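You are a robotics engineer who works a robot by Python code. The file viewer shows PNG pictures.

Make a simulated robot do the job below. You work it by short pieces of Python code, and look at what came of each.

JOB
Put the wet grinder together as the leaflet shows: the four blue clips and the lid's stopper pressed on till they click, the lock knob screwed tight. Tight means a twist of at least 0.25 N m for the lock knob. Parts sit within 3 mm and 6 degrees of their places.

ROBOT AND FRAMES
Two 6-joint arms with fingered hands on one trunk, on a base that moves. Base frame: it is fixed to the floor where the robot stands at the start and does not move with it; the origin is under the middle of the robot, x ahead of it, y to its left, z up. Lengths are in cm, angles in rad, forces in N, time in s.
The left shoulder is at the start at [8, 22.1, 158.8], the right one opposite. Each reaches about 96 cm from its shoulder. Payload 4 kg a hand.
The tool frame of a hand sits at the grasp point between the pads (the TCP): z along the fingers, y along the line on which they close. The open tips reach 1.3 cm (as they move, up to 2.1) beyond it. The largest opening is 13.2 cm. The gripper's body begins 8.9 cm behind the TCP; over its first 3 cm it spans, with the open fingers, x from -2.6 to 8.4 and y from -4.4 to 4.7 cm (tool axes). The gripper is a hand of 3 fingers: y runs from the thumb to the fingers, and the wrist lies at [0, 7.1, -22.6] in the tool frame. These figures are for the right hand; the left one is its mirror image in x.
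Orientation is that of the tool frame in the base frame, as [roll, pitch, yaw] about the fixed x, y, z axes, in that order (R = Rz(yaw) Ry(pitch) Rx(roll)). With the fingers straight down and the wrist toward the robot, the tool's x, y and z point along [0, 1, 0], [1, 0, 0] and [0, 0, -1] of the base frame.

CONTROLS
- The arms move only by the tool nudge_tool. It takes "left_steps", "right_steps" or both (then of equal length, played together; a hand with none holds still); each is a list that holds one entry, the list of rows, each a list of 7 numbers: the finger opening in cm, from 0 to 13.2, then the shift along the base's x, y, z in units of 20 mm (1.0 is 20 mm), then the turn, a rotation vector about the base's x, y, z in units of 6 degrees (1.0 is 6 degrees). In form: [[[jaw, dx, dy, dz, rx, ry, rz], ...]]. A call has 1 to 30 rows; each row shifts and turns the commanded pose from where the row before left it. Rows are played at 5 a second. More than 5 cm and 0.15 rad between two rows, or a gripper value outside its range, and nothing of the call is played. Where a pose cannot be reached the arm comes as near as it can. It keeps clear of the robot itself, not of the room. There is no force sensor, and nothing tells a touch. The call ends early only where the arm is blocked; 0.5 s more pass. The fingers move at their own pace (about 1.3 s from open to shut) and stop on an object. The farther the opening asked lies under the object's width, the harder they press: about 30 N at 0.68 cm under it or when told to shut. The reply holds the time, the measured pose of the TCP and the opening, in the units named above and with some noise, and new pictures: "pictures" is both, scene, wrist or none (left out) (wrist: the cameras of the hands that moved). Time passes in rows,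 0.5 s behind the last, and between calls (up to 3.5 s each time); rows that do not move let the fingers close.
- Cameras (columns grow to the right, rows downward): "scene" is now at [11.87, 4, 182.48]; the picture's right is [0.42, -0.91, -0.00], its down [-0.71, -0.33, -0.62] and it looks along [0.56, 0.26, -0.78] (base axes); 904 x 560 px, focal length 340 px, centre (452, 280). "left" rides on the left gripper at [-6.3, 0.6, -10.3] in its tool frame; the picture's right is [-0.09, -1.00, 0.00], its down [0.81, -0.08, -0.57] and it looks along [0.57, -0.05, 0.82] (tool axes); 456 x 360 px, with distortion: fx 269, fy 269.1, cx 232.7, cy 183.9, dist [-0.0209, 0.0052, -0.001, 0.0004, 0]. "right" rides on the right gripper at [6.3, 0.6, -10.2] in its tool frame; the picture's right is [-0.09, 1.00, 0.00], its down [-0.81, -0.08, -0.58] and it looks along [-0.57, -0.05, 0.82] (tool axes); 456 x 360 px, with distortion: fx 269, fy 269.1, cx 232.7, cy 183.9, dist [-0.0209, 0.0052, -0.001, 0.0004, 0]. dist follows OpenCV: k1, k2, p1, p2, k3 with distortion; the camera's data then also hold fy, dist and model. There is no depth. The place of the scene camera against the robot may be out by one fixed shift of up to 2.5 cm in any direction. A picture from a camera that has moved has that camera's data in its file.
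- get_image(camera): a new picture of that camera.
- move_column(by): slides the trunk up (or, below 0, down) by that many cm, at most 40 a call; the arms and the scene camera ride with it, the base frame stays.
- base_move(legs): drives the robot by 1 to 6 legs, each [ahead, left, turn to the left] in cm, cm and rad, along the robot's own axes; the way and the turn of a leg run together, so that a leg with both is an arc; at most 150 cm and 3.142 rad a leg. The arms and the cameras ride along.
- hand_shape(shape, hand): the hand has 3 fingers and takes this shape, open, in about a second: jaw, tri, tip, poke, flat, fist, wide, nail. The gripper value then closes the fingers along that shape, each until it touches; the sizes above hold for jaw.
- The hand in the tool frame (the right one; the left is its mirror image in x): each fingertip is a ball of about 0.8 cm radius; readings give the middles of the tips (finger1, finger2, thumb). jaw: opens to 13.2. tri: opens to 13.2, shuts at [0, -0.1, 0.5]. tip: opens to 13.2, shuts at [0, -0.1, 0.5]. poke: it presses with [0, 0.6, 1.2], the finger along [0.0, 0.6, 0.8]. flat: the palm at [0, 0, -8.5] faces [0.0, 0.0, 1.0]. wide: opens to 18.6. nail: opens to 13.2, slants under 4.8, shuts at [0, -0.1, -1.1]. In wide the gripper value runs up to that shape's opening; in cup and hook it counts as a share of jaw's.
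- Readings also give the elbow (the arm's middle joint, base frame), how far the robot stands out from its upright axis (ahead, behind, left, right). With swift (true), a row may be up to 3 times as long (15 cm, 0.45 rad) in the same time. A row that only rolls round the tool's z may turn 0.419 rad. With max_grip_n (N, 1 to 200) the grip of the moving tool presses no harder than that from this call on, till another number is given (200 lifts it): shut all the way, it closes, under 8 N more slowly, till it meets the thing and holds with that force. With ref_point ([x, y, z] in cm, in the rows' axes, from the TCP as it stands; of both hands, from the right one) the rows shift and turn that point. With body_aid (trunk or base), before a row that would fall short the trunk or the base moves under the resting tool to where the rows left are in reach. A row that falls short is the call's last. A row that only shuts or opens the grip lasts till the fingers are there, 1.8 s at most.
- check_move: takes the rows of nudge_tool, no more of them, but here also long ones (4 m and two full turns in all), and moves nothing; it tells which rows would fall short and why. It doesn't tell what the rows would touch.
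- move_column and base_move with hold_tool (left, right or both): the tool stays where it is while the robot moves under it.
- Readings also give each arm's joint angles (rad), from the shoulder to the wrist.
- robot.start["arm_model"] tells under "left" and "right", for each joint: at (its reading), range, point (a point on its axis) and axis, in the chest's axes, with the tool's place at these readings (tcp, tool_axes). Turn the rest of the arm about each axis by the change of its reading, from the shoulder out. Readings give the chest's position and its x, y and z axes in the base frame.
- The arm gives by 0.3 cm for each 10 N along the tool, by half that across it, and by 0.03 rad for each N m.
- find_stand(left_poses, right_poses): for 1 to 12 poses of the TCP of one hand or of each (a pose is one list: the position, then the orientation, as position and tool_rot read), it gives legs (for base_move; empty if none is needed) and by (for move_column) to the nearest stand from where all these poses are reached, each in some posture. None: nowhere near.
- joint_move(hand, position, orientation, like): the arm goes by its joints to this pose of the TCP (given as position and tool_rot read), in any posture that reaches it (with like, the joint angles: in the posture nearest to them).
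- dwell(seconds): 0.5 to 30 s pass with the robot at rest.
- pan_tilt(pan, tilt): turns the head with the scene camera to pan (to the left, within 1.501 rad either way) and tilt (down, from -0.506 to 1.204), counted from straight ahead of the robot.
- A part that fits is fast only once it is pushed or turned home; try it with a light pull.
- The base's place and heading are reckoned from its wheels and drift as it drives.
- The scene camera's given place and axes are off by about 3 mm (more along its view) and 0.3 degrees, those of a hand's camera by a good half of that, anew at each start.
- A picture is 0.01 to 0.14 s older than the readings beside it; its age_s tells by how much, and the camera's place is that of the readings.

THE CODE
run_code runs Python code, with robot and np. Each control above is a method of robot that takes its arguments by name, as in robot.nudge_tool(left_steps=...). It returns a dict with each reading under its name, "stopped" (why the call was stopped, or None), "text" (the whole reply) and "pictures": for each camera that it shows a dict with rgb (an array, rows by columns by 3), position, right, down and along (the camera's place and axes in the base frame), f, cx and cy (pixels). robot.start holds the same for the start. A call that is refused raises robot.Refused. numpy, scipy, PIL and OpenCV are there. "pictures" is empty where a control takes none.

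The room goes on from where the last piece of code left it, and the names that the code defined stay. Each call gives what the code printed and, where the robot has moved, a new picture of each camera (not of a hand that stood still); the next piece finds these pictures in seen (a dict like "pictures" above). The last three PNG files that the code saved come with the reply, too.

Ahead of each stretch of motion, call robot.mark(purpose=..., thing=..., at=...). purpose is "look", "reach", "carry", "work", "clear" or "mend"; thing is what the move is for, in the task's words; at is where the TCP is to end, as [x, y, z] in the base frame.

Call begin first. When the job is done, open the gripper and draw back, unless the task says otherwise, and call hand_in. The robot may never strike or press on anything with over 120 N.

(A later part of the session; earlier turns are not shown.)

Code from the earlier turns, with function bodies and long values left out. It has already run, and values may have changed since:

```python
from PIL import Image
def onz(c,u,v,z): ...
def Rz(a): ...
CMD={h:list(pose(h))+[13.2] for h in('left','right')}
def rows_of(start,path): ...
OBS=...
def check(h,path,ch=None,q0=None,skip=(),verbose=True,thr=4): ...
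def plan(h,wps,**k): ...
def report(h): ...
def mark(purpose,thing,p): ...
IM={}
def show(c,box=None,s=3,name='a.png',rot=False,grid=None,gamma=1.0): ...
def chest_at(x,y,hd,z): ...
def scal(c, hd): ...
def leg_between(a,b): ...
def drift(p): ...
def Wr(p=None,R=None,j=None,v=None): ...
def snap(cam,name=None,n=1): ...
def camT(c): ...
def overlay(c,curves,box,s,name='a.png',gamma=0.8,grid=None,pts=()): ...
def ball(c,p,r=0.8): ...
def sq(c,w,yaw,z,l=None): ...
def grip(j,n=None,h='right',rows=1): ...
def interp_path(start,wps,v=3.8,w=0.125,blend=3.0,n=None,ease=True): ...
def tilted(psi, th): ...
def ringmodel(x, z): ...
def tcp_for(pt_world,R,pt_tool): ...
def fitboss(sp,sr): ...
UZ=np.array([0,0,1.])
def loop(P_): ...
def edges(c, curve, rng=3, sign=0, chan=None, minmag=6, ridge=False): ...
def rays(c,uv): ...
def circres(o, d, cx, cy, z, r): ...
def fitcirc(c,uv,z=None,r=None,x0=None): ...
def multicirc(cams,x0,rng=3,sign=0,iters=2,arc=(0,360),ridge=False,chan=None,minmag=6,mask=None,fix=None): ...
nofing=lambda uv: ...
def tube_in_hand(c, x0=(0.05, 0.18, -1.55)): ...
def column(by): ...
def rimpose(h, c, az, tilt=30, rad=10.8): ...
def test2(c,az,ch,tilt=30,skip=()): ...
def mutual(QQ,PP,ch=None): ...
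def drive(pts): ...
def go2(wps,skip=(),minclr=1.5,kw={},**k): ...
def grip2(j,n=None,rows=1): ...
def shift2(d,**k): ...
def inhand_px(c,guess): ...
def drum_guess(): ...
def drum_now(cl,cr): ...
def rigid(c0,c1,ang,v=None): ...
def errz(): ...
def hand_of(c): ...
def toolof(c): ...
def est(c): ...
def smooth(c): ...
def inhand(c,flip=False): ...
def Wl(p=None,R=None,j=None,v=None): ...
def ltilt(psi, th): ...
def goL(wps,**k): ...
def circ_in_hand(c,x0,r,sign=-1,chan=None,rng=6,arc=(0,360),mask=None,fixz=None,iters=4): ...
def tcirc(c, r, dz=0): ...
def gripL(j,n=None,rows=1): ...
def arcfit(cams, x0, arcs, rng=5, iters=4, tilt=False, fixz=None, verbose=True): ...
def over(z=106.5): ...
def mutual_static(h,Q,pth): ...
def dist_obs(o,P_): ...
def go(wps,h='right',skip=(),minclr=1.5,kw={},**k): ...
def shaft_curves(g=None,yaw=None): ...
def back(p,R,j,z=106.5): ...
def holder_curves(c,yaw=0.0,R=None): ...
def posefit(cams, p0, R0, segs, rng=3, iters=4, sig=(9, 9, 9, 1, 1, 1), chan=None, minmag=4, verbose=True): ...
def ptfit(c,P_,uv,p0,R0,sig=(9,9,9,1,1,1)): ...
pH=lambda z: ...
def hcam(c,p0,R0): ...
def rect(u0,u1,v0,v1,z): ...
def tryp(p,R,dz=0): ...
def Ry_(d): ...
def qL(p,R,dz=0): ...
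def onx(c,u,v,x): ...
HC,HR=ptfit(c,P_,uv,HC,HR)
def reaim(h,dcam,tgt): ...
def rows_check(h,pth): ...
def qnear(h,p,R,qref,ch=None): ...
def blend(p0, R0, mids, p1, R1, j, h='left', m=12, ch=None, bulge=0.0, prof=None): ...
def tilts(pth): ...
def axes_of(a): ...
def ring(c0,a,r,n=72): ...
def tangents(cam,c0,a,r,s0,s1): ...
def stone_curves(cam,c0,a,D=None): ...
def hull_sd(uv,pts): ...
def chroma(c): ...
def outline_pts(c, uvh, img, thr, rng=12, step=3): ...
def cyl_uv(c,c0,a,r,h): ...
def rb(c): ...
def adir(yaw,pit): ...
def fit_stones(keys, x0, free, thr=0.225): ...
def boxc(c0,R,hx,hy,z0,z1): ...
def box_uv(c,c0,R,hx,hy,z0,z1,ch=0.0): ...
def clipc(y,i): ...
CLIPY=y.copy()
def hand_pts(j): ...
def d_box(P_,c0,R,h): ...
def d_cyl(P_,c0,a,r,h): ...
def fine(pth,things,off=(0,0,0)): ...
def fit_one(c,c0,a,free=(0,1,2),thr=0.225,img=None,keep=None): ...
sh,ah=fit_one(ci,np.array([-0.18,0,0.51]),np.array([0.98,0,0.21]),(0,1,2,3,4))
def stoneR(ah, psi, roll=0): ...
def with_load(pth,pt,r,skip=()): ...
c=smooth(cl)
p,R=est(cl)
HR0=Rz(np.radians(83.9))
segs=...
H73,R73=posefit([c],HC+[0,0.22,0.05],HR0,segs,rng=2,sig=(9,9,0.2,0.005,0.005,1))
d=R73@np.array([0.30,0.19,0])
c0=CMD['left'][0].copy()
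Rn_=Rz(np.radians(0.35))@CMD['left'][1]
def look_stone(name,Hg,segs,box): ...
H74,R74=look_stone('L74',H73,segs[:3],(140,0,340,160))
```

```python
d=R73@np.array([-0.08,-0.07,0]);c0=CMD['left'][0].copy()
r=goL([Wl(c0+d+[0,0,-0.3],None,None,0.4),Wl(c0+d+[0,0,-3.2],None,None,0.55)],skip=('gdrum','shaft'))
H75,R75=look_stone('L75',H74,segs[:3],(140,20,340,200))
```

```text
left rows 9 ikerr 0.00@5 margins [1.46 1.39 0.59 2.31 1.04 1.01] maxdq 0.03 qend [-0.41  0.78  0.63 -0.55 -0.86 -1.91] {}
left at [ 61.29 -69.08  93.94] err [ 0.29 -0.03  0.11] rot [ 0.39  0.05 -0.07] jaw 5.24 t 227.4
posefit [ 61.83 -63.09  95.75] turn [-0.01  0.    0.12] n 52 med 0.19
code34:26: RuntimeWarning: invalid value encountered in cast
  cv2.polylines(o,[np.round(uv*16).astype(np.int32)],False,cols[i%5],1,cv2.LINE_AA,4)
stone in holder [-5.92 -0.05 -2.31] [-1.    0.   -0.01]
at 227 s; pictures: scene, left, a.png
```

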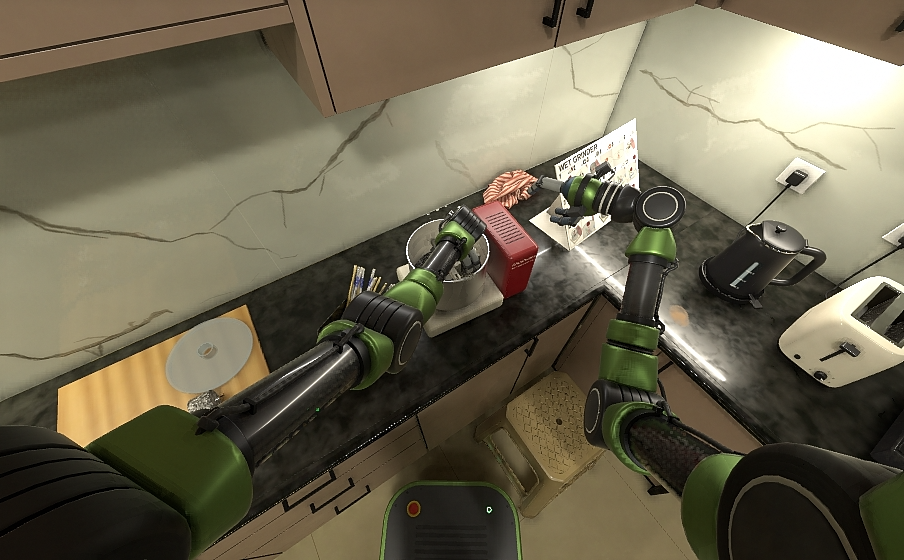

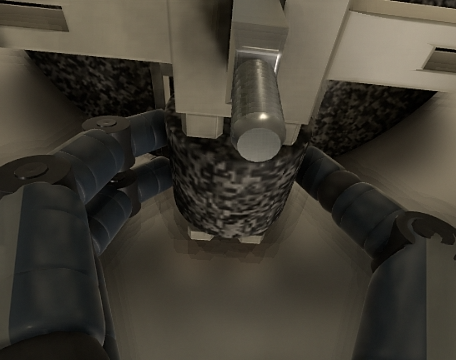

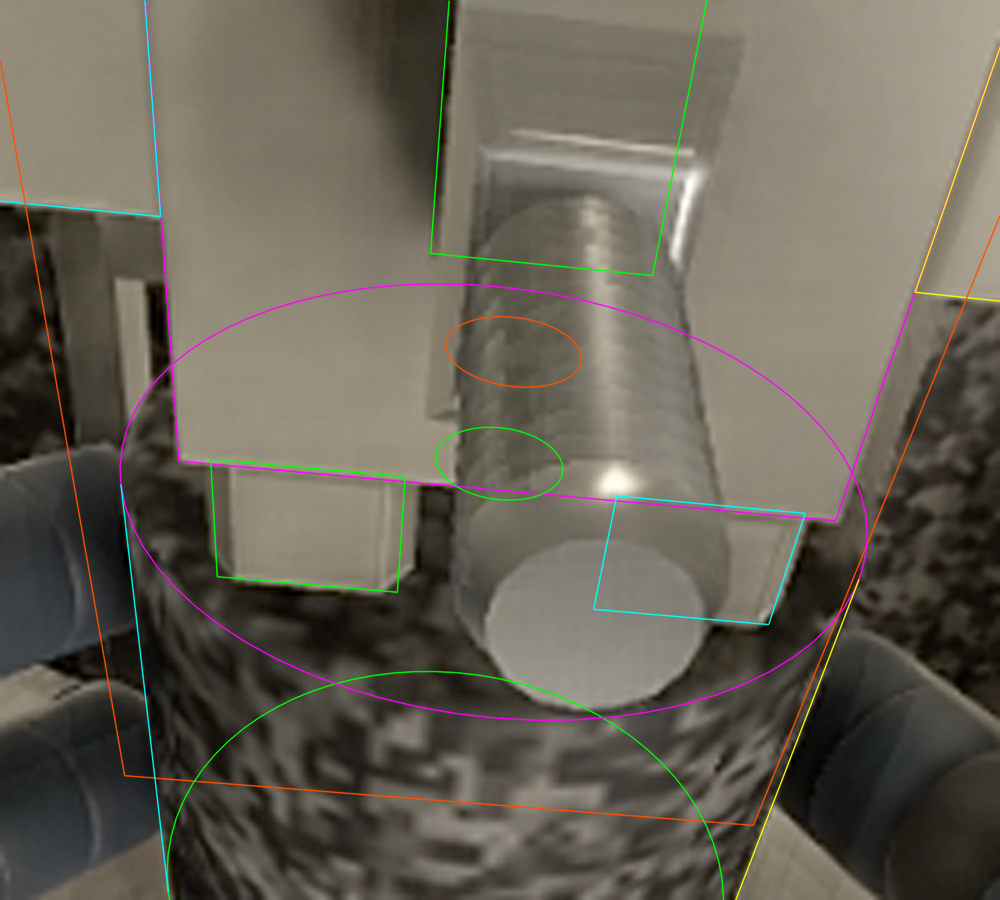

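```python
c0=CMD['left'][0].copy()
r=goL([Wl(c0+[0,0,-0.75],None,None,0.3)],skip=('gdrum','shaft'))
H76,R76=look_stone('L76',H75,segs[:3],(140,60,340,260))
print(est(IM['L76'])[0]-CMD['left'][0])
```

```text
left rows 5 ikerr 0.00@4 margins [1.46 1.37 0.54 2.3  1.15 1.09] maxdq 0.02 qend [-0.4   0.79  0.57 -0.57 -0.83 -1.89] {}
left at [ 61.32 -69.08  93.26] err [ 0.31 -0.03  0.18] rot [ 0.39  0.05 -0.07] jaw 5.2 t 228.6
posefit [ 61.83 -63.1   95.79] turn [-0.01 -0.01 -0.21] n 53 med 0.10
stone in holder [-5.89 -0.1  -3.07] [-1.   -0.01 -0.01]
[0.28 0.05 0.17]
at 229 s; pictures: scene, left, a.png
```

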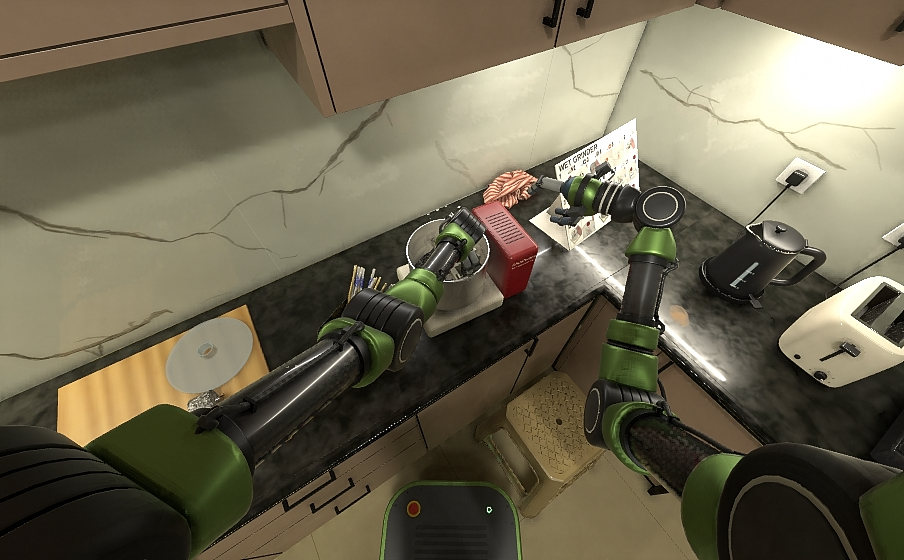

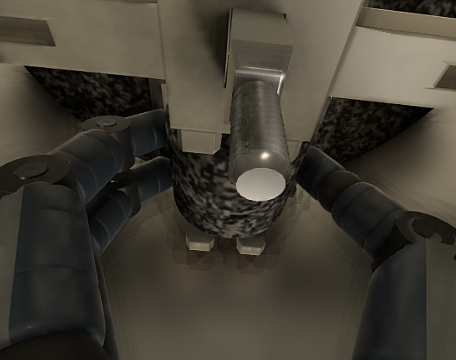

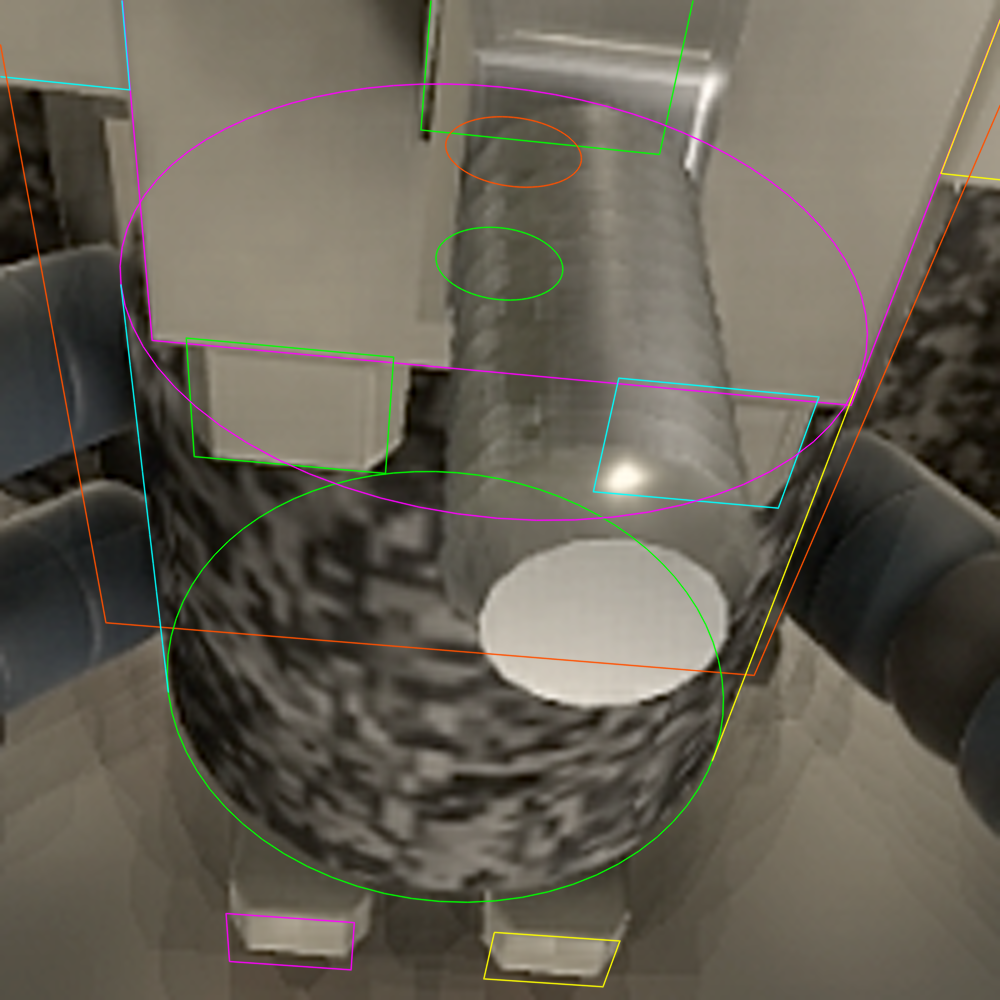

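```python
Hs=H76.copy();RHs=Rz(np.radians(83.8))
def d_drum(P_,g=None):
    g=Hs if g is None else g
    rr=np.linalg.norm(P_[:,:2]-g[:2],axis=1);dr=np.maximum(10.65-rr,rr-11.05);dz=P_[:,2]-102.45
    return np.hypot(np.maximum(dr,0),np.maximum(dz,0))+np.minimum(np.maximum(dr,dz),0)
GT={'drum':d_drum,'shaft':lambda P_:np.minimum(d_cyl(P_,np.r_[Hs[:2],97.9],UZ,0.42,2.05),d_box(P_,np.r_[Hs[:2],96.8],RHs,[0.8,0.5,1.1])),
    'hub':lambda P_:np.minimum(d_box(P_,Hs-0.7*UZ,RHs,[2.25,1.98,0.7]),d_box(P_,Hs-0.7*UZ,RHs,[0.8,10.1,0.7])),
    'rails':lambda P_:np.minimum(*[d_box(P_,Hs+RHs@[0,s*3.5,-4.75],RHs,[9.45,0.25,0.55]) for s in(1,-1)]),
    'forks':lambda P_:np.min([d_box(P_,Hs+RHs@[u,0,-2.5],RHs,[0.45,1.8,2.5]) for u in(2.68,-2.68,9.05,-9.05)],axis=0)}
p,R=est(IM['L76']);fine([(p,R,7.0)],GT)
mark('clear','roller stone',CMD['left'][0]+[0,0,2.5])
gripL(7.0)
cl=snap('left','L77',3)
column(2.5);report('left')
c2=snap('left','L78',3);cr=snap('right','R78',3)
Image.fromarray(np.hstack([show(cl,(100,40,380,300),3,None,gamma=0.7),show(c2,(100,0,380,260),3,None,gamma=0.7)])).save('a.png')
```

```text
{'drum': (1.13, 'f+', 0), 'shaft': (2.76, 'palm', 0), 'hub': (2.28, 'f-', 0), 'rails': (0.22, 'f-', 0), 'forks': (1.96, 'f+', 0)}
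grip 7.08 [[-1.17, 4.46, 0.6], [1.21, 4.33, 0.51], [0.05, -4.4, 0.38]] None t 230.2
column None 2.299999999999983 [-77.2, 6.8]
left at [ 61.38 -69.09  95.74] err [ 0.38 -0.04  0.16] rot [ 0.33  0.05 -0.07] jaw 7.1 t 231.3
at 231 s; pictures: scene, right, left, a.png
```

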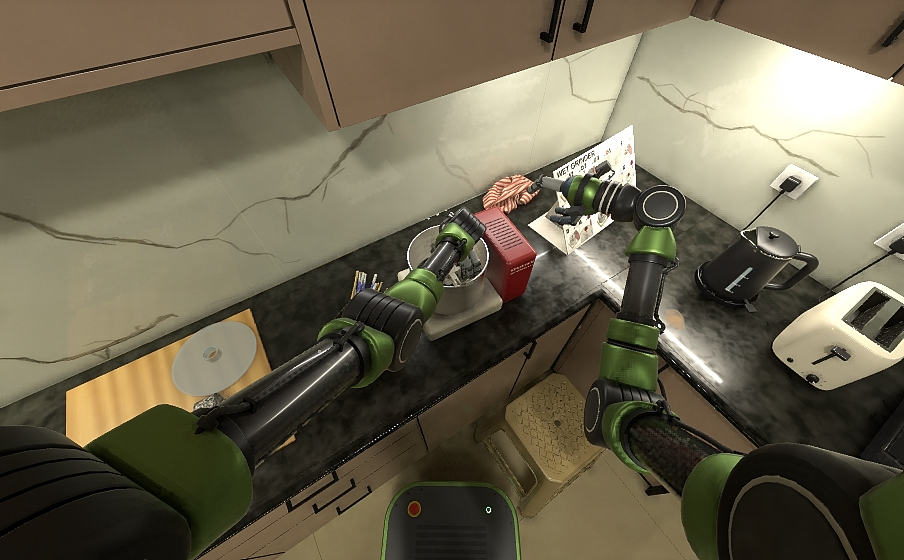

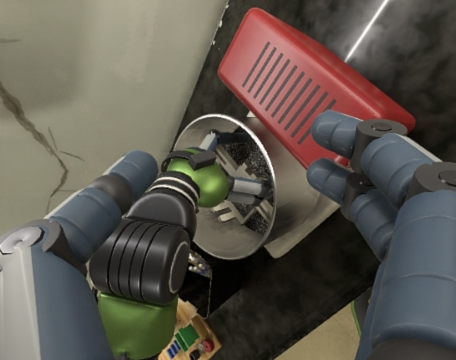

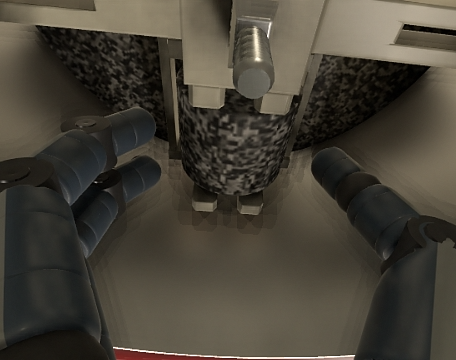

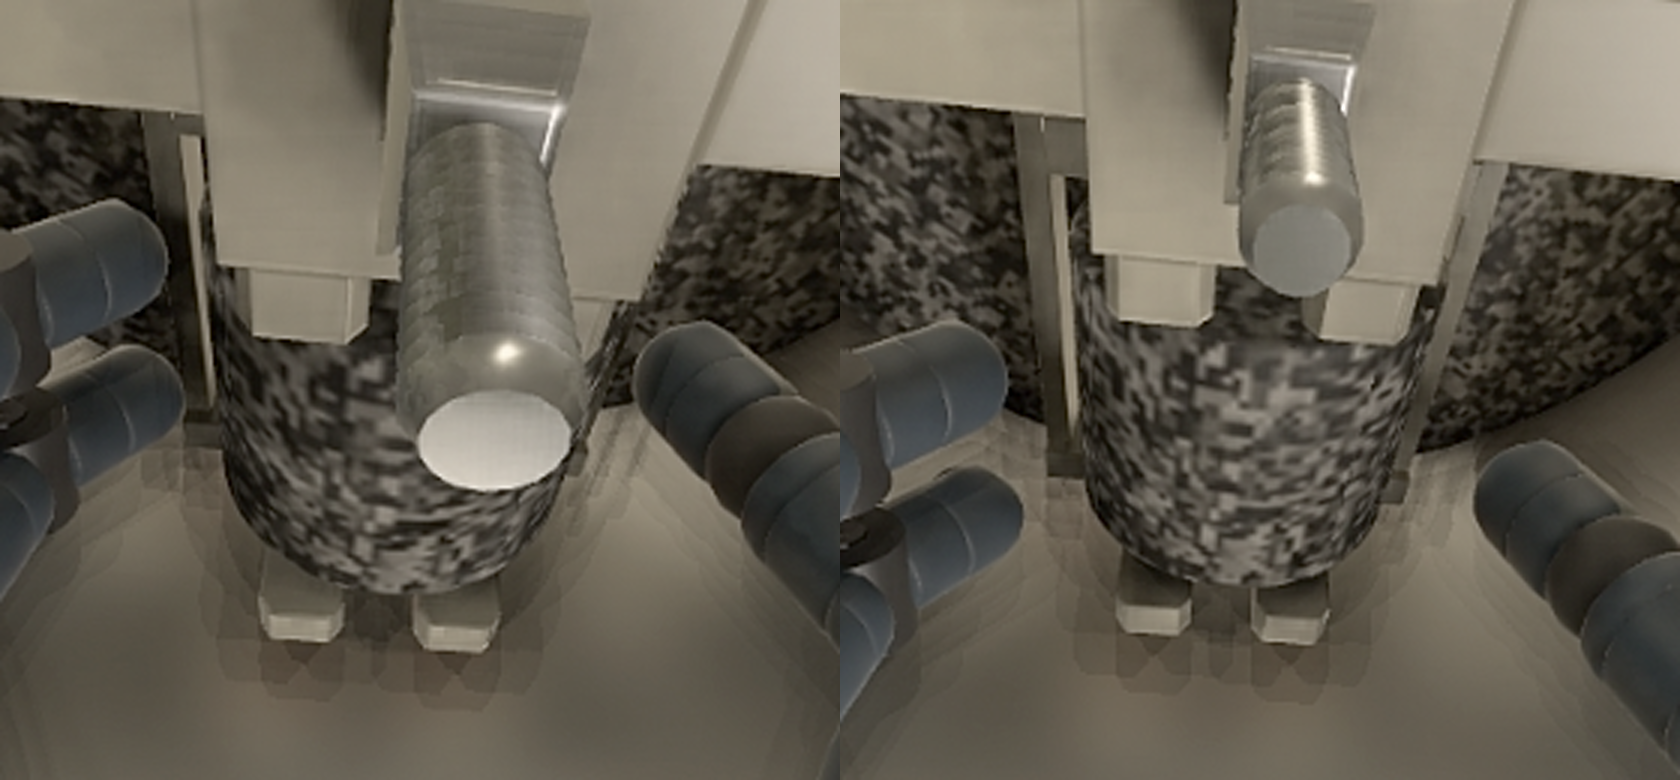

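```python
SA=np.array([64.8,6.65,84.4])
RsA=Ry_(-9)@ltilt(-0.6,-10);pA=tcp_for(SA,RsA,(0,0,0.5))-[0.3,-0.05,0.05]
print(tryp(pA,RsA))
hovA=pA+[-1.2,0.8,5.3];RA1=Ry_(-22)@ltilt(-0.6,-10);print(tryp(hovA,RA1))
c0=CMD['left'][0].copy();top=c0+[0,1.8,10]
wl=[Wl(top,None,None,3.0)]+blend(top,CMD['left'][1],[(62,-55,108.5),(64,-21,108.5),(65,0,99)],hovA,RA1,7.0,bulge=-0.3,prof=lambda t:t**1.3)
def fit30(wl,**k):
    pth=plan('left',wl,n=30,**k);rw=np.array(rows_of(CMD['left'],pth));a,b=np.linalg.norm(rw[:,1:4],axis=1).max()*2,np.radians(np.linalg.norm(rw[:,4:],axis=1).max()*6)
    print('free rows',len(plan('left',wl,**k)),'in 30: step',a,b);return a<4.95 and b<0.149
pth=plan('left',wl);Q,e,w=check('left',pth);print(tilts(pth),mutual_static('left',Q,pth));fine(pth[:8],GT);print(fit30(wl))
rows_check('left',pth[::2]+[pth[-1]])
```

```text
[([1.03, 0.44, 0.9, -0.11, -1.89, -0.52], 0.12, 4)]
[([1.1, 0.22, 1.38, -0.04, -1.95, -0.62], 0.06, 4)]
left rows 33 ikerr 0.00@19 margins [0.76 1.15 0.43 2.32 0.06 0.86] maxdq 0.18 qend [ 1.1   0.22  1.38 -0.04 -1.95 -0.62] {'shaft': (2.9, 'palm', 0), 'gdrum': (1.5, 'fing', 0), 'cup': (3.0, 'tip', 16), 'stoneA': (1.4, 'tip', 31), 'clips': (2.2, 'tip', 32)}
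[13. 13. 19. 25. 29. 33. 36. 36. 35. 32. 26.] (np.float64(8.1), 'wrist', 'tip', 2)
{'drum': (0.97, 'f+', 0), 'shaft': (4.52, 'f-', 0), 'hub': (2.8, 'f-', 0), 'rails': (3.1, 'f-', 0), 'forks': (2.22, 'f+', 0)}
free rows 33 in 30: step 4.078719477783541 0.13508181066987796
True
every row is in reach
left fingertips at the last pose, as now bent (base frame): [[38.5, 55.9, 91.7], [36.8, 57.5, 91.3], [32.3, 50.5, 88.3]]
at 231 s; pictures: scene
```

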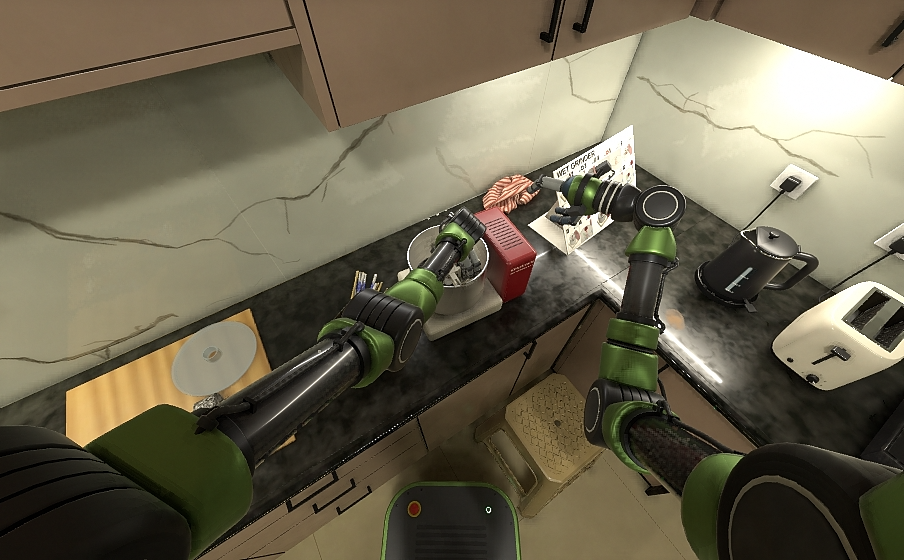

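```python
RA1=Ry_(-25)@ltilt(-0.6,-10);hovA=pA+[-1.5,0.8,5.5]
wl=[Wl(top,None,None,3.0)]+blend(top,CMD['left'][1],[(62,-55,108.5),(64,-21,108.5),(64.5,0,99)],hovA,RA1,7.0,bulge=-0.3,prof=lambda t:t**1.3)
assert fit30(wl)
mark('reach','second roller stone',pA)
r=goL(wl,n=30,minclr=1.0)
cl=snap('left','L79',3);cr=snap('right','R79',3);c=smooth(cl)
sa,aa=fit_one(c,SA,adir(-0.01,0),(0,1,2,3))
overlay(c,stone_curves(c,sa,aa)+sum([boxc(clipc(CLIPY,i),Rz(CLIPY[4]),1.68,0.51,-1.3,0) for i in range(4)],[]),None,2.4,'a.png',gamma=0.8)
show(cr,(130,90,330,280),5,'b.png',gamma=0.9)
```

```text
free rows 32 in 30: step 4.0647156914753895 0.13451307960201306
left rows 30 ikerr 0.00@2 margins [0.75 1.14 0.43 2.32 0.09 0.88] maxdq 0.19 qend [ 1.12  0.19  1.43 -0.02 -1.91 -0.63] {'shaft': (3.0, 'palm', 0), 'gdrum': (1.5, 'fing', 0), 'cup': (3.0, 'tip', 14), 'stoneA': (1.6, 'tip', 28), 'clips': (2.2, 'tip', 29)}
left at [63.23  7.64 90.55] err [0.31 0.05 0.21] rot [ 0.21 -0.   -0.25] jaw 7.1 t 238.4
stone [64.77  6.48 84.65] [0.02 1.   0.  ] 137 0.5355415589170093
at 238 s; pictures: scene, left, a.png, b.png
```

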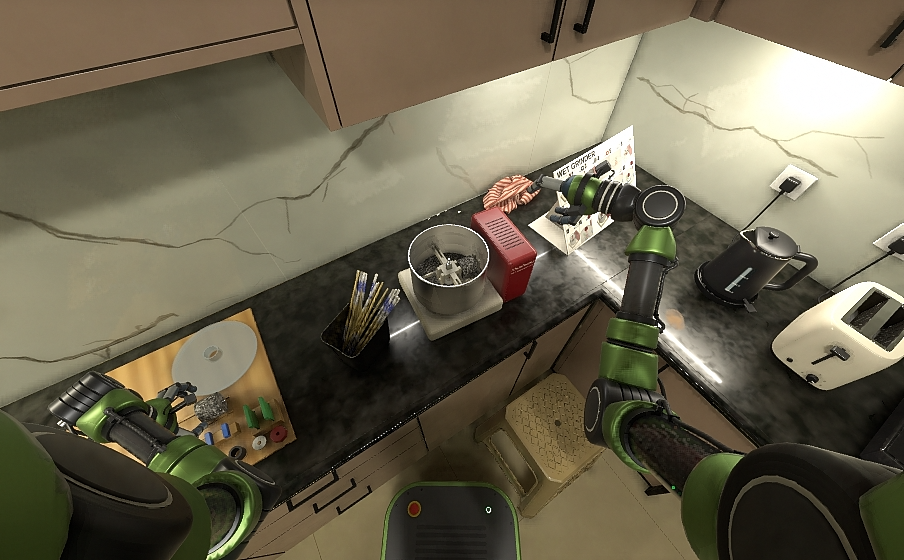

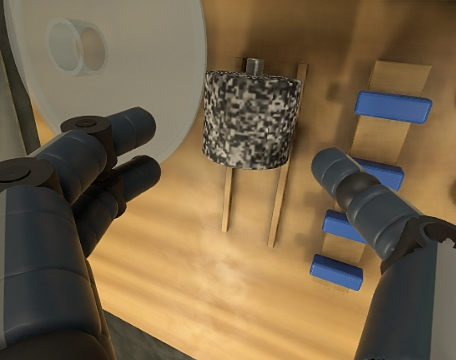

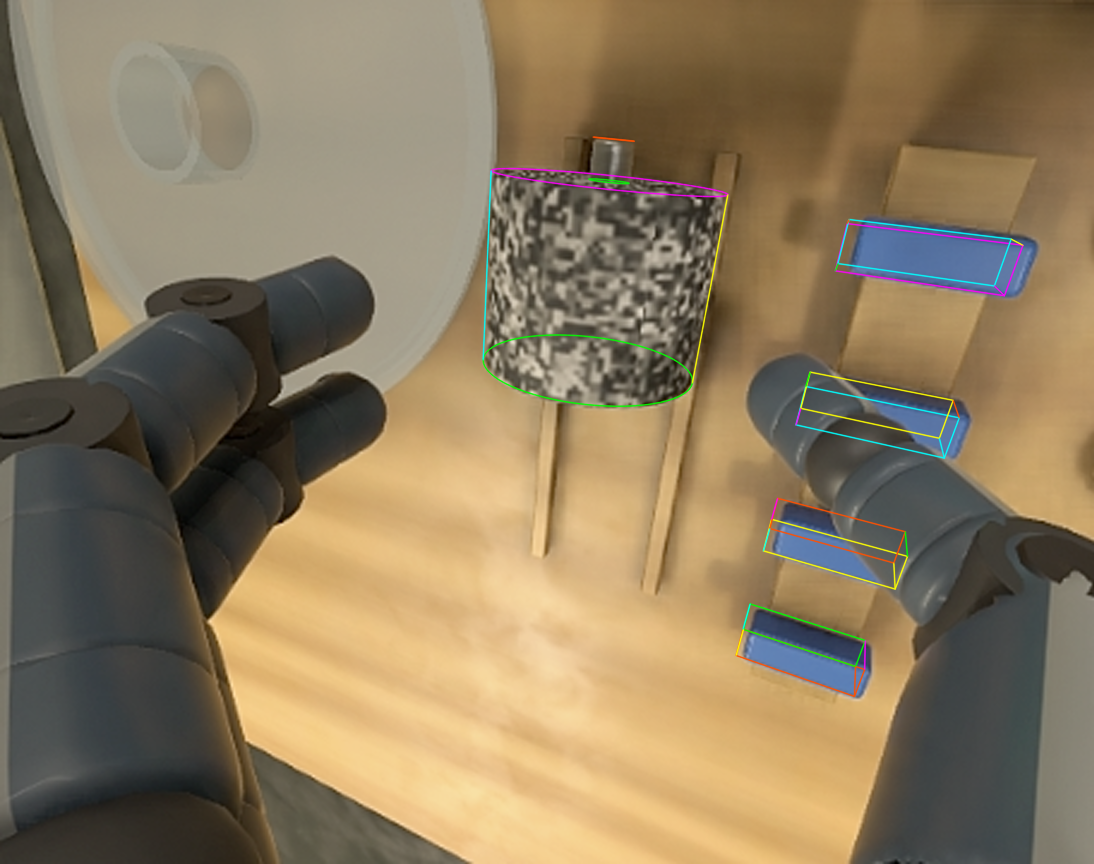

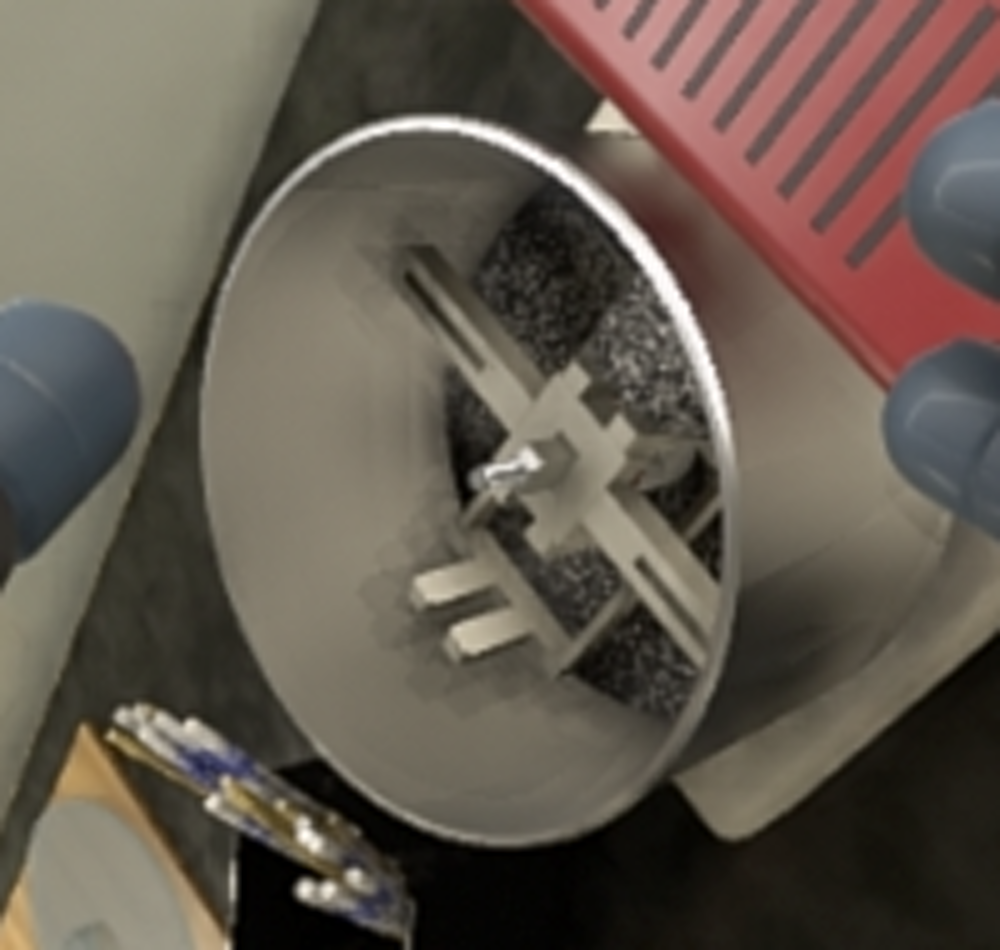

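```python
sa=np.array([64.81,6.52,84.5]);pe,Re=est(IM['L79']);err=pe-CMD['left'][0];print(err)
RsA=Ry_(-9)@ltilt(-0.7,-10);pA=tcp_for(sa+[0.05,0.03,0],RsA,(0,0,0.5))-err*[1,0.5,0.7]
wl=[Wl(pA+[-0.4,0.3,2.2],Ry_(-15)@ltilt(-0.7,-10),None,1.5),Wl(pA,RsA,None,1.0)]
pth=plan('left',wl)
th={'stone':lambda P_:d_cyl(P_,sa,aa,2.9,2.4)}
for i in(0,1): th['clip%d'%i]=lambda P_,i=i:d_box(P_,clipc(CLIPY,i)+[-0.25,0,-0.65],np.eye(3),[1.68,0.51,0.65])
th['rail']=lambda P_:d_box(P_,np.array([57.15,11,82.5]),np.eye(3),[1.4,8,1.0]);th['wip']=lambda P_:dist_obs(OBS['wipers'],P_)
res=fine(pth,th,err);assert min(v[0] for v in res.values())>0.25
r=goL(wl,skip=('stoneA','clips'))
cl=snap('left','L80',3);c=smooth(cl)
sa2,aa2=fit_one(c,sa,aa,(0,1,2,3))
overlay(c,stone_curves(c,sa2,aa2),None,2.4,'a.png',gamma=0.8,grid=40)
p,R=est(cl);print(R.T@(sa2-p),R.T@aa2)
```

```text
[0.22 0.   0.13]
{'stone': (0.53, 'th', 7), 'clip0': (0.85, 'th', 7), 'clip1': (0.62, 'th', 7), 'rail': (1.06, 'th', 7), 'wip': (6.78, 'cam', 7)}
left rows 8 ikerr 0.00@3 margins [0.76 1.35 0.86 2.76 0.08 2.38] maxdq 0.12 qend [ 1.02  0.44  0.9  -0.1  -1.89 -0.51] {'counter': (2.0, 'tip', 7)}
left at [64.78  6.56 85.03] err [ 0.21 -0.08  0.14] rot [ 0.03  0.16 -0.12] jaw 7.1 t 240.4
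stone [64.66  6.51 84.53] [0.02 1.   0.  ] 218 0.602479742021302
[ 0.01 -0.11  0.54] [ 0.99  0.01 -0.17]
at 240 s; pictures: scene, left, a.png
```

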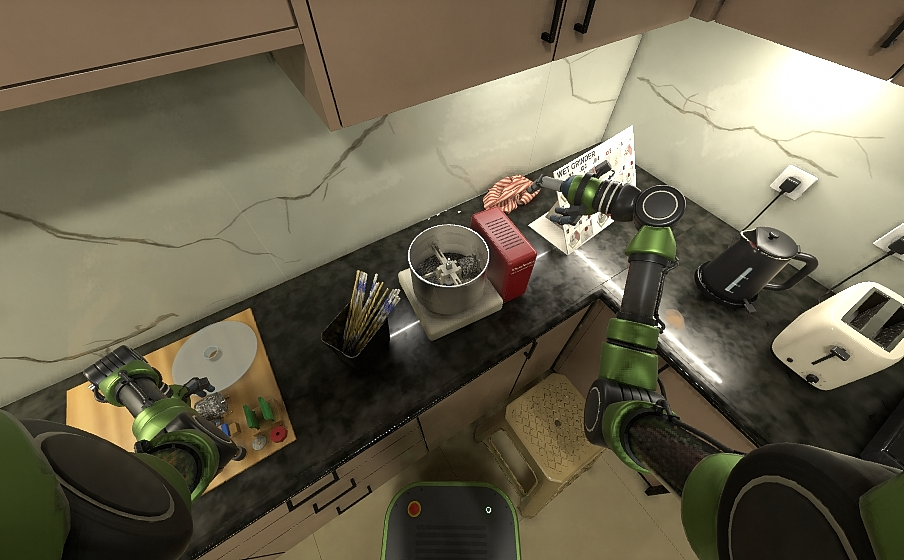

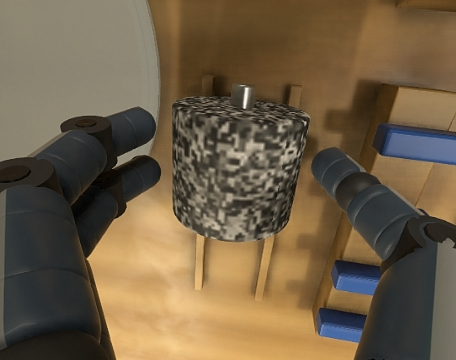

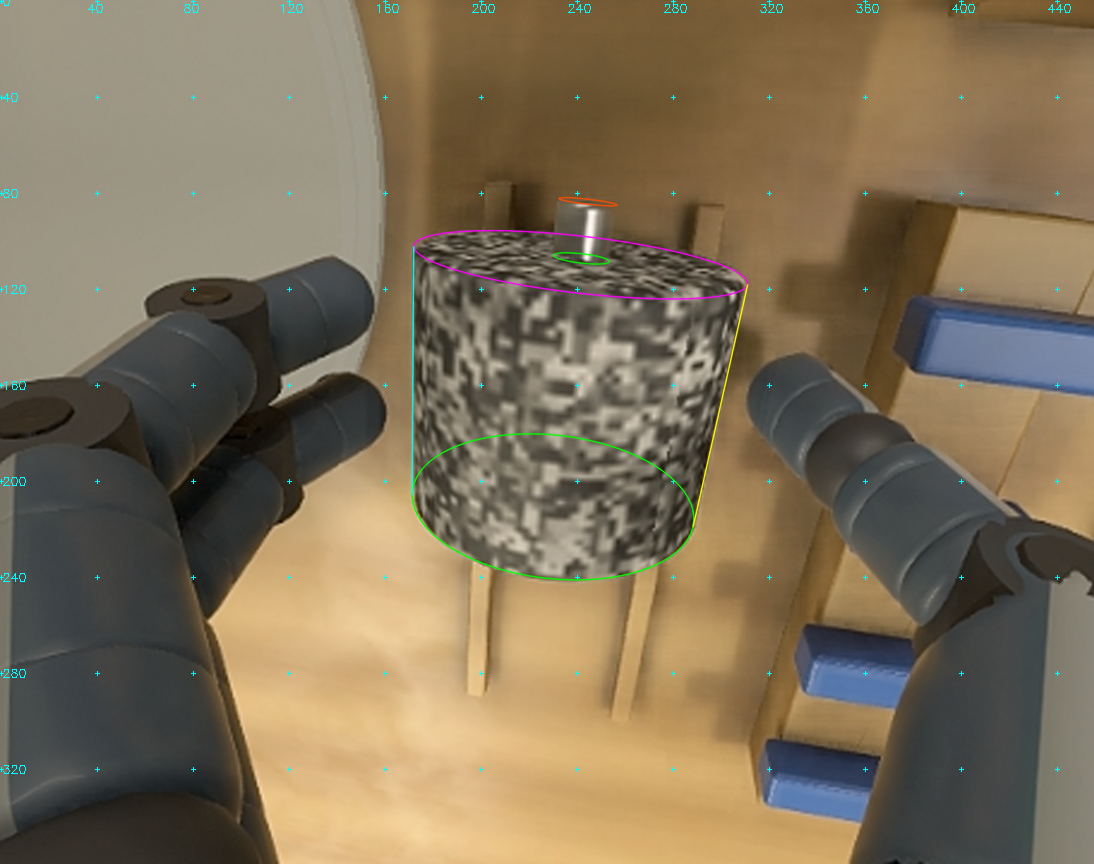

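```python
gripL(0,25)
tgtL=Hs+5.89*RHs[:,0];tgtL[2]=92.7
mark('carry','second roller stone',tgtL+[0,0,0.5])
c0=CMD['left'][0].copy()
wl=[Wl(c0+[0,0,1.5],Ry_(-13)@ltilt(-0.7,-10),None,1.0),Wl(c0+[0.3,-0.3,6.5],Ry_(-26)@ltilt(-0.7,-10),None,2.0)]
r=goL(wl,skip=('stoneA','clips'))
cl=snap('left','L81',3);ci=inhand(cl)
sh,ah=fit_one(ci,np.array([0,0,0.54]),np.array([0.985,0,-0.17]),(0,1,2,3,4))
overlay(ci,stone_curves(ci,sh,ah),(100,40,400,280),3.6,'a.png',gamma=0.8,grid=20)
```

```text
grip 5.2 [[-1.16, 3.33, 0.5], [1.25, 3.42, 0.63], [0.04, -3.33, 0.24]] None t 241.9
left rows 7 ikerr 0.00@6 margins [0.8  1.36 0.89 2.76 0.07 2.42] maxdq 0.16 qend [ 1.07  0.2   1.44 -0.   -1.92 -0.58] {'counter': (2.8, 'tip', 0)}
left at [65.2   6.17 91.54] err [ 0.33 -0.16  0.15] rot [0.1  0.26 0.01] jaw 5.23 t 243.7
stone [ 0.17 -0.05  0.71] [ 0.99 -0.01 -0.13] 107 0.3597962730799281
at 244 s; pictures: scene, left, a.png
```

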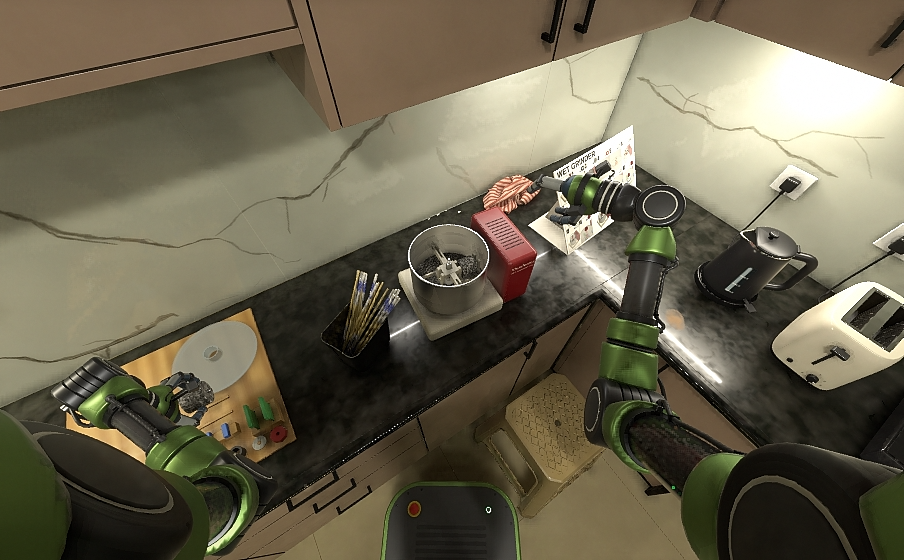

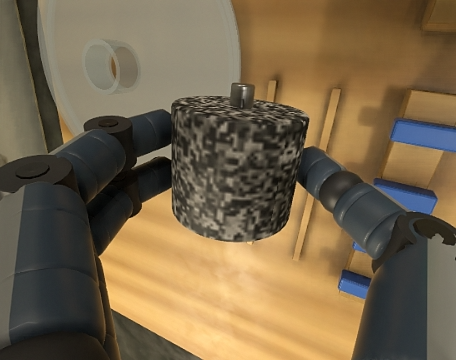

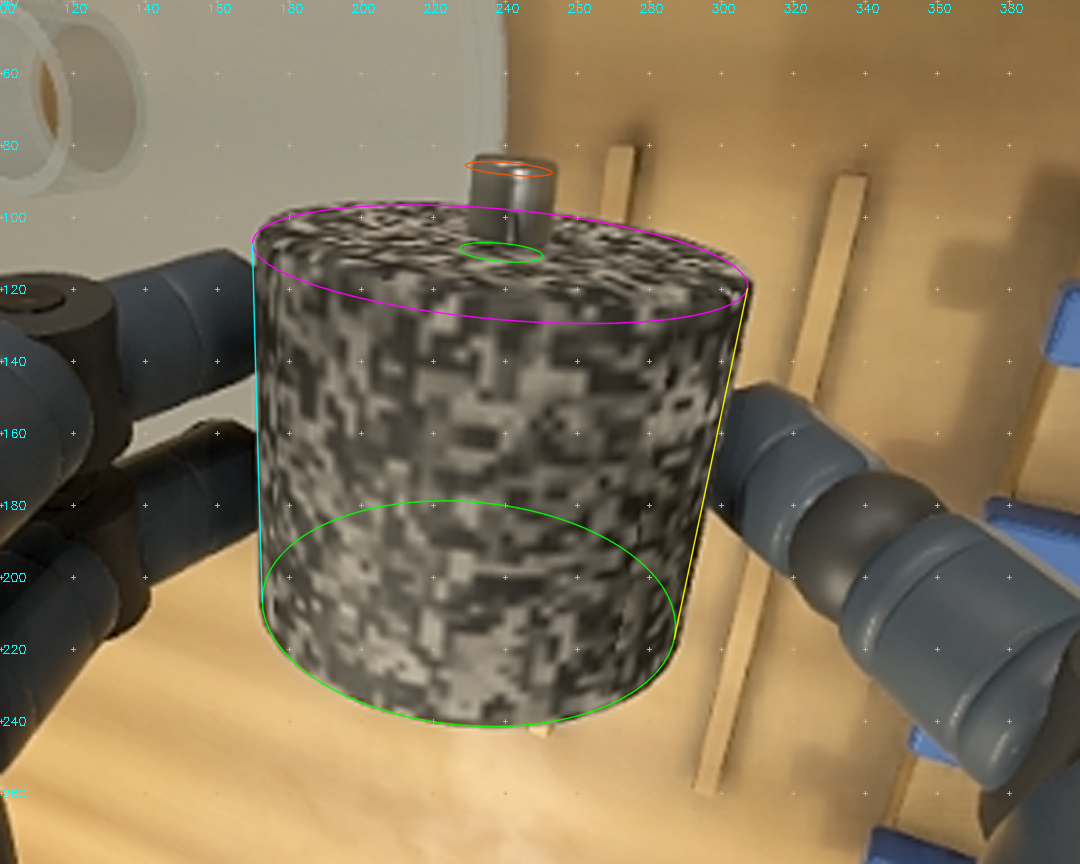

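```python
del OBS['stoneA']
sh,ah=fit_one(ci,np.array([0.03,-0.05,0.57]),np.array([0.986,0,-0.162]),(0,1,3))
overlay(ci,stone_curves(ci,sh,ah),(100,40,400,280),3.6,'a.png',gamma=0.8,grid=20)
RgL=stoneR(ah,173.9)
pf=tcp_for(tgtL,RgL,sh);print(pf,tryp(pf-[0.25,0,0.15],RgL));fine([(pf,RgL,7.0)],GT)
hovL=tcp_for(np.r_[tgtL[:2],99.8],RgL,sh)-[0.27,-0.02,0.15]
c0=CMD['left'][0].copy();topL=hovL+[0,-0.8,8]
wl=blend(c0,CMD['left'][1],[(65,-3,102),(64,-21,110),(62.5,-50,110)],topL,RgL,0,bulge=-0.35,prof=lambda t:t**0.7)+[Wl(hovL+[0,0,3.5],RgL,0,2.0),Wl(hovL,RgL,0,1.5)]
pth=plan('left',wl,n=30,v=3.6);Q,e,w=check('left',pth);print(tilts(pth),mutual_static('left',Q,pth));with_load(pth,sh,3.8);print(fit30(wl,v=3.6))
rows_check('left',pth[::2]+[pth[-1],(pf-[0.25,0,0.4],RgL,0)])
```

```text
stone [ 0.04 -0.    0.57] [ 0.99 -0.   -0.16] 101 0.37629877937336575
[ 62.46 -57.3   93.27] [([-0.37, 0.7, 0.67, -0.7, -1.09, -2.1], 0.64, 2)]
{'drum': (1.08, 'f-', 0), 'shaft': (3.19, 'palm', 0), 'hub': (2.4, 'f+', 0), 'rails': (0.33, 'f+', 0), 'forks': (2.1, 'f-', 0)}
left rows 30 ikerr 0.09@9 margins [0.8  1.25 0.51 2.23 0.   0.62] maxdq 0.15 qend [-0.38  0.64  0.99 -0.63 -1.29 -2.27] {'cabR': (3.3, 'wrist', 19), 'gdrum': (2.8, 'fing', 29)}
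[28. 30. 31. 28. 25. 19. 11.  2.  9.  9.] (np.float64(9.2), 'wrist', 'fing', 25)
load {'cup': 3.1, 'shaft': 1.2, 'gdrum': 0.7, 'clips': 4.9}
free rows 34 in 30: step 3.3247389216350083 0.1408598288207007
True
every row is in reach
left fingertips at the last pose, as now bent (base frame): [[80.7, 9.7, 92.8], [82.3, 8.0, 92.4], [86.4, 13.6, 92.8]]
at 244 s; pictures: scene, a.png
```

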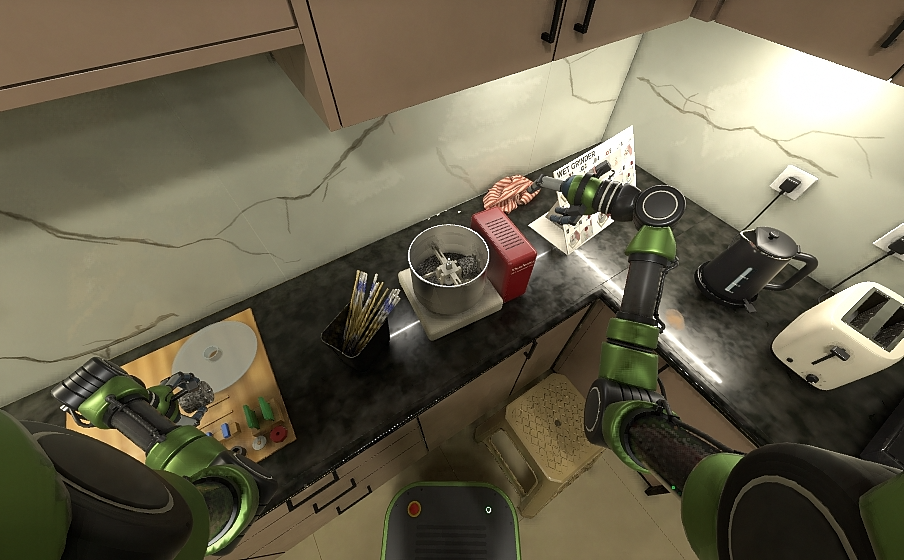

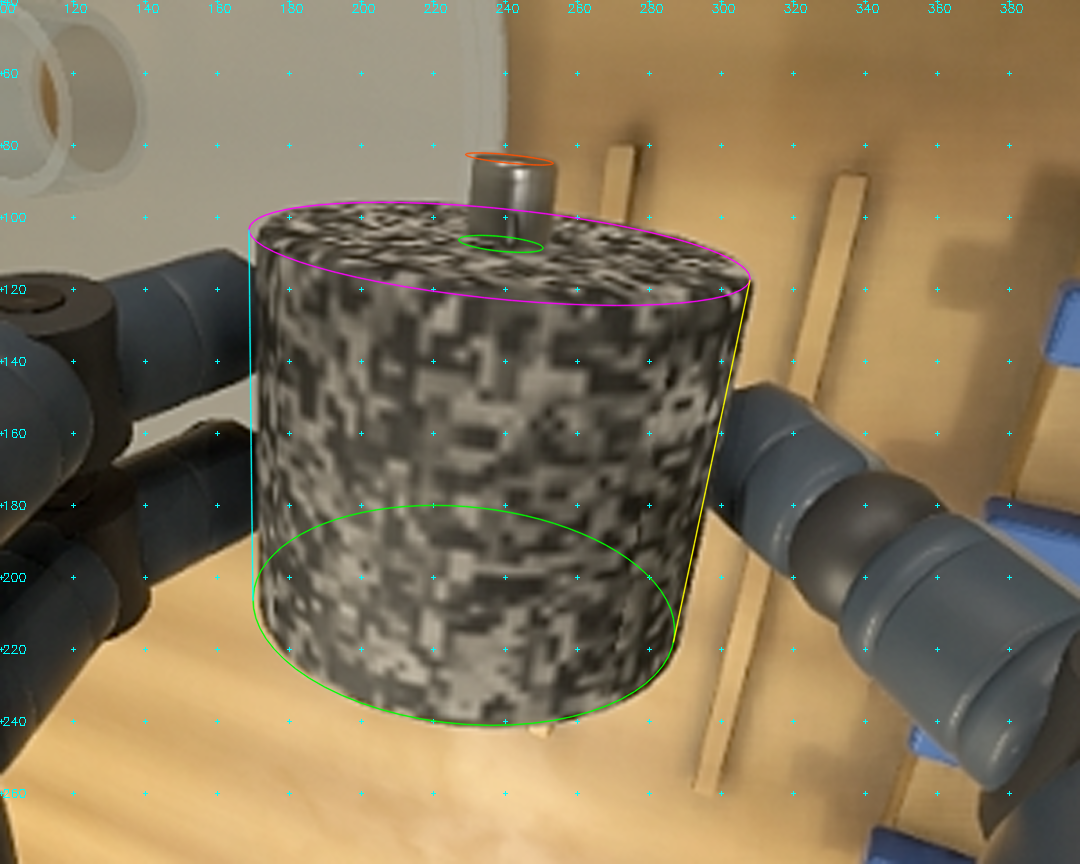

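```python
sh=np.array([0.09,-0.03,0.63]);ah=np.array([0.988,-0.005,-0.152]);ah/=np.linalg.norm(ah)
RgL=stoneR(ah,173.9)
hovL=tcp_for(np.r_[tgtL[:2],99.8],RgL,sh)-[0.27,-0.02,0.15];topL=hovL+[0,-0.8,8]
wl=blend(c0,CMD['left'][1],[(65,-3,102),(63.5,-21,109.7),(62,-50,109.7)],topL,RgL,0,bulge=-0.2,prof=lambda t:t**0.7)+[Wl(hovL+[0,0,3.5],RgL,0,2.0),Wl(hovL,RgL,0,1.5)]
assert fit30(wl,v=3.6)
r=goL(wl,n=30,v=3.6)
cl=snap('left','L82',3);cr=snap('right','R82',3);c=smooth(cl);p,R=est(cl)
print(p+R@sh,R@ah)
overlay(c,holder_curves(Hs,R=RHs)+stone_curves(c,p+R@sh,R@ah),None,2.4,'a.png',gamma=0.7,grid=40)
show(cr,(130,90,330,280),5,'b.png',gamma=0.9)
```

```text
free rows 34 in 30: step 3.546116364913174 0.1419466865999116
left rows 30 ikerr 0.00@29 margins [0.8  1.18 0.43 2.24 0.08 0.62] maxdq 0.17 qend [-0.37  0.63  1.01 -0.62 -1.29 -2.27] {'gdrum': (2.8, 'fing', 29)}
left at [ 62.37 -57.13 100.71] err [0.21 0.1  0.42] rot [ 0.14  0.05 -0.22] jaw 5.19 t 250.7
[ 62.42 -57.07 100.08] [-0.11 -0.99 -0.  ]
at 251 s; pictures: scene, left, a.png, b.png
```

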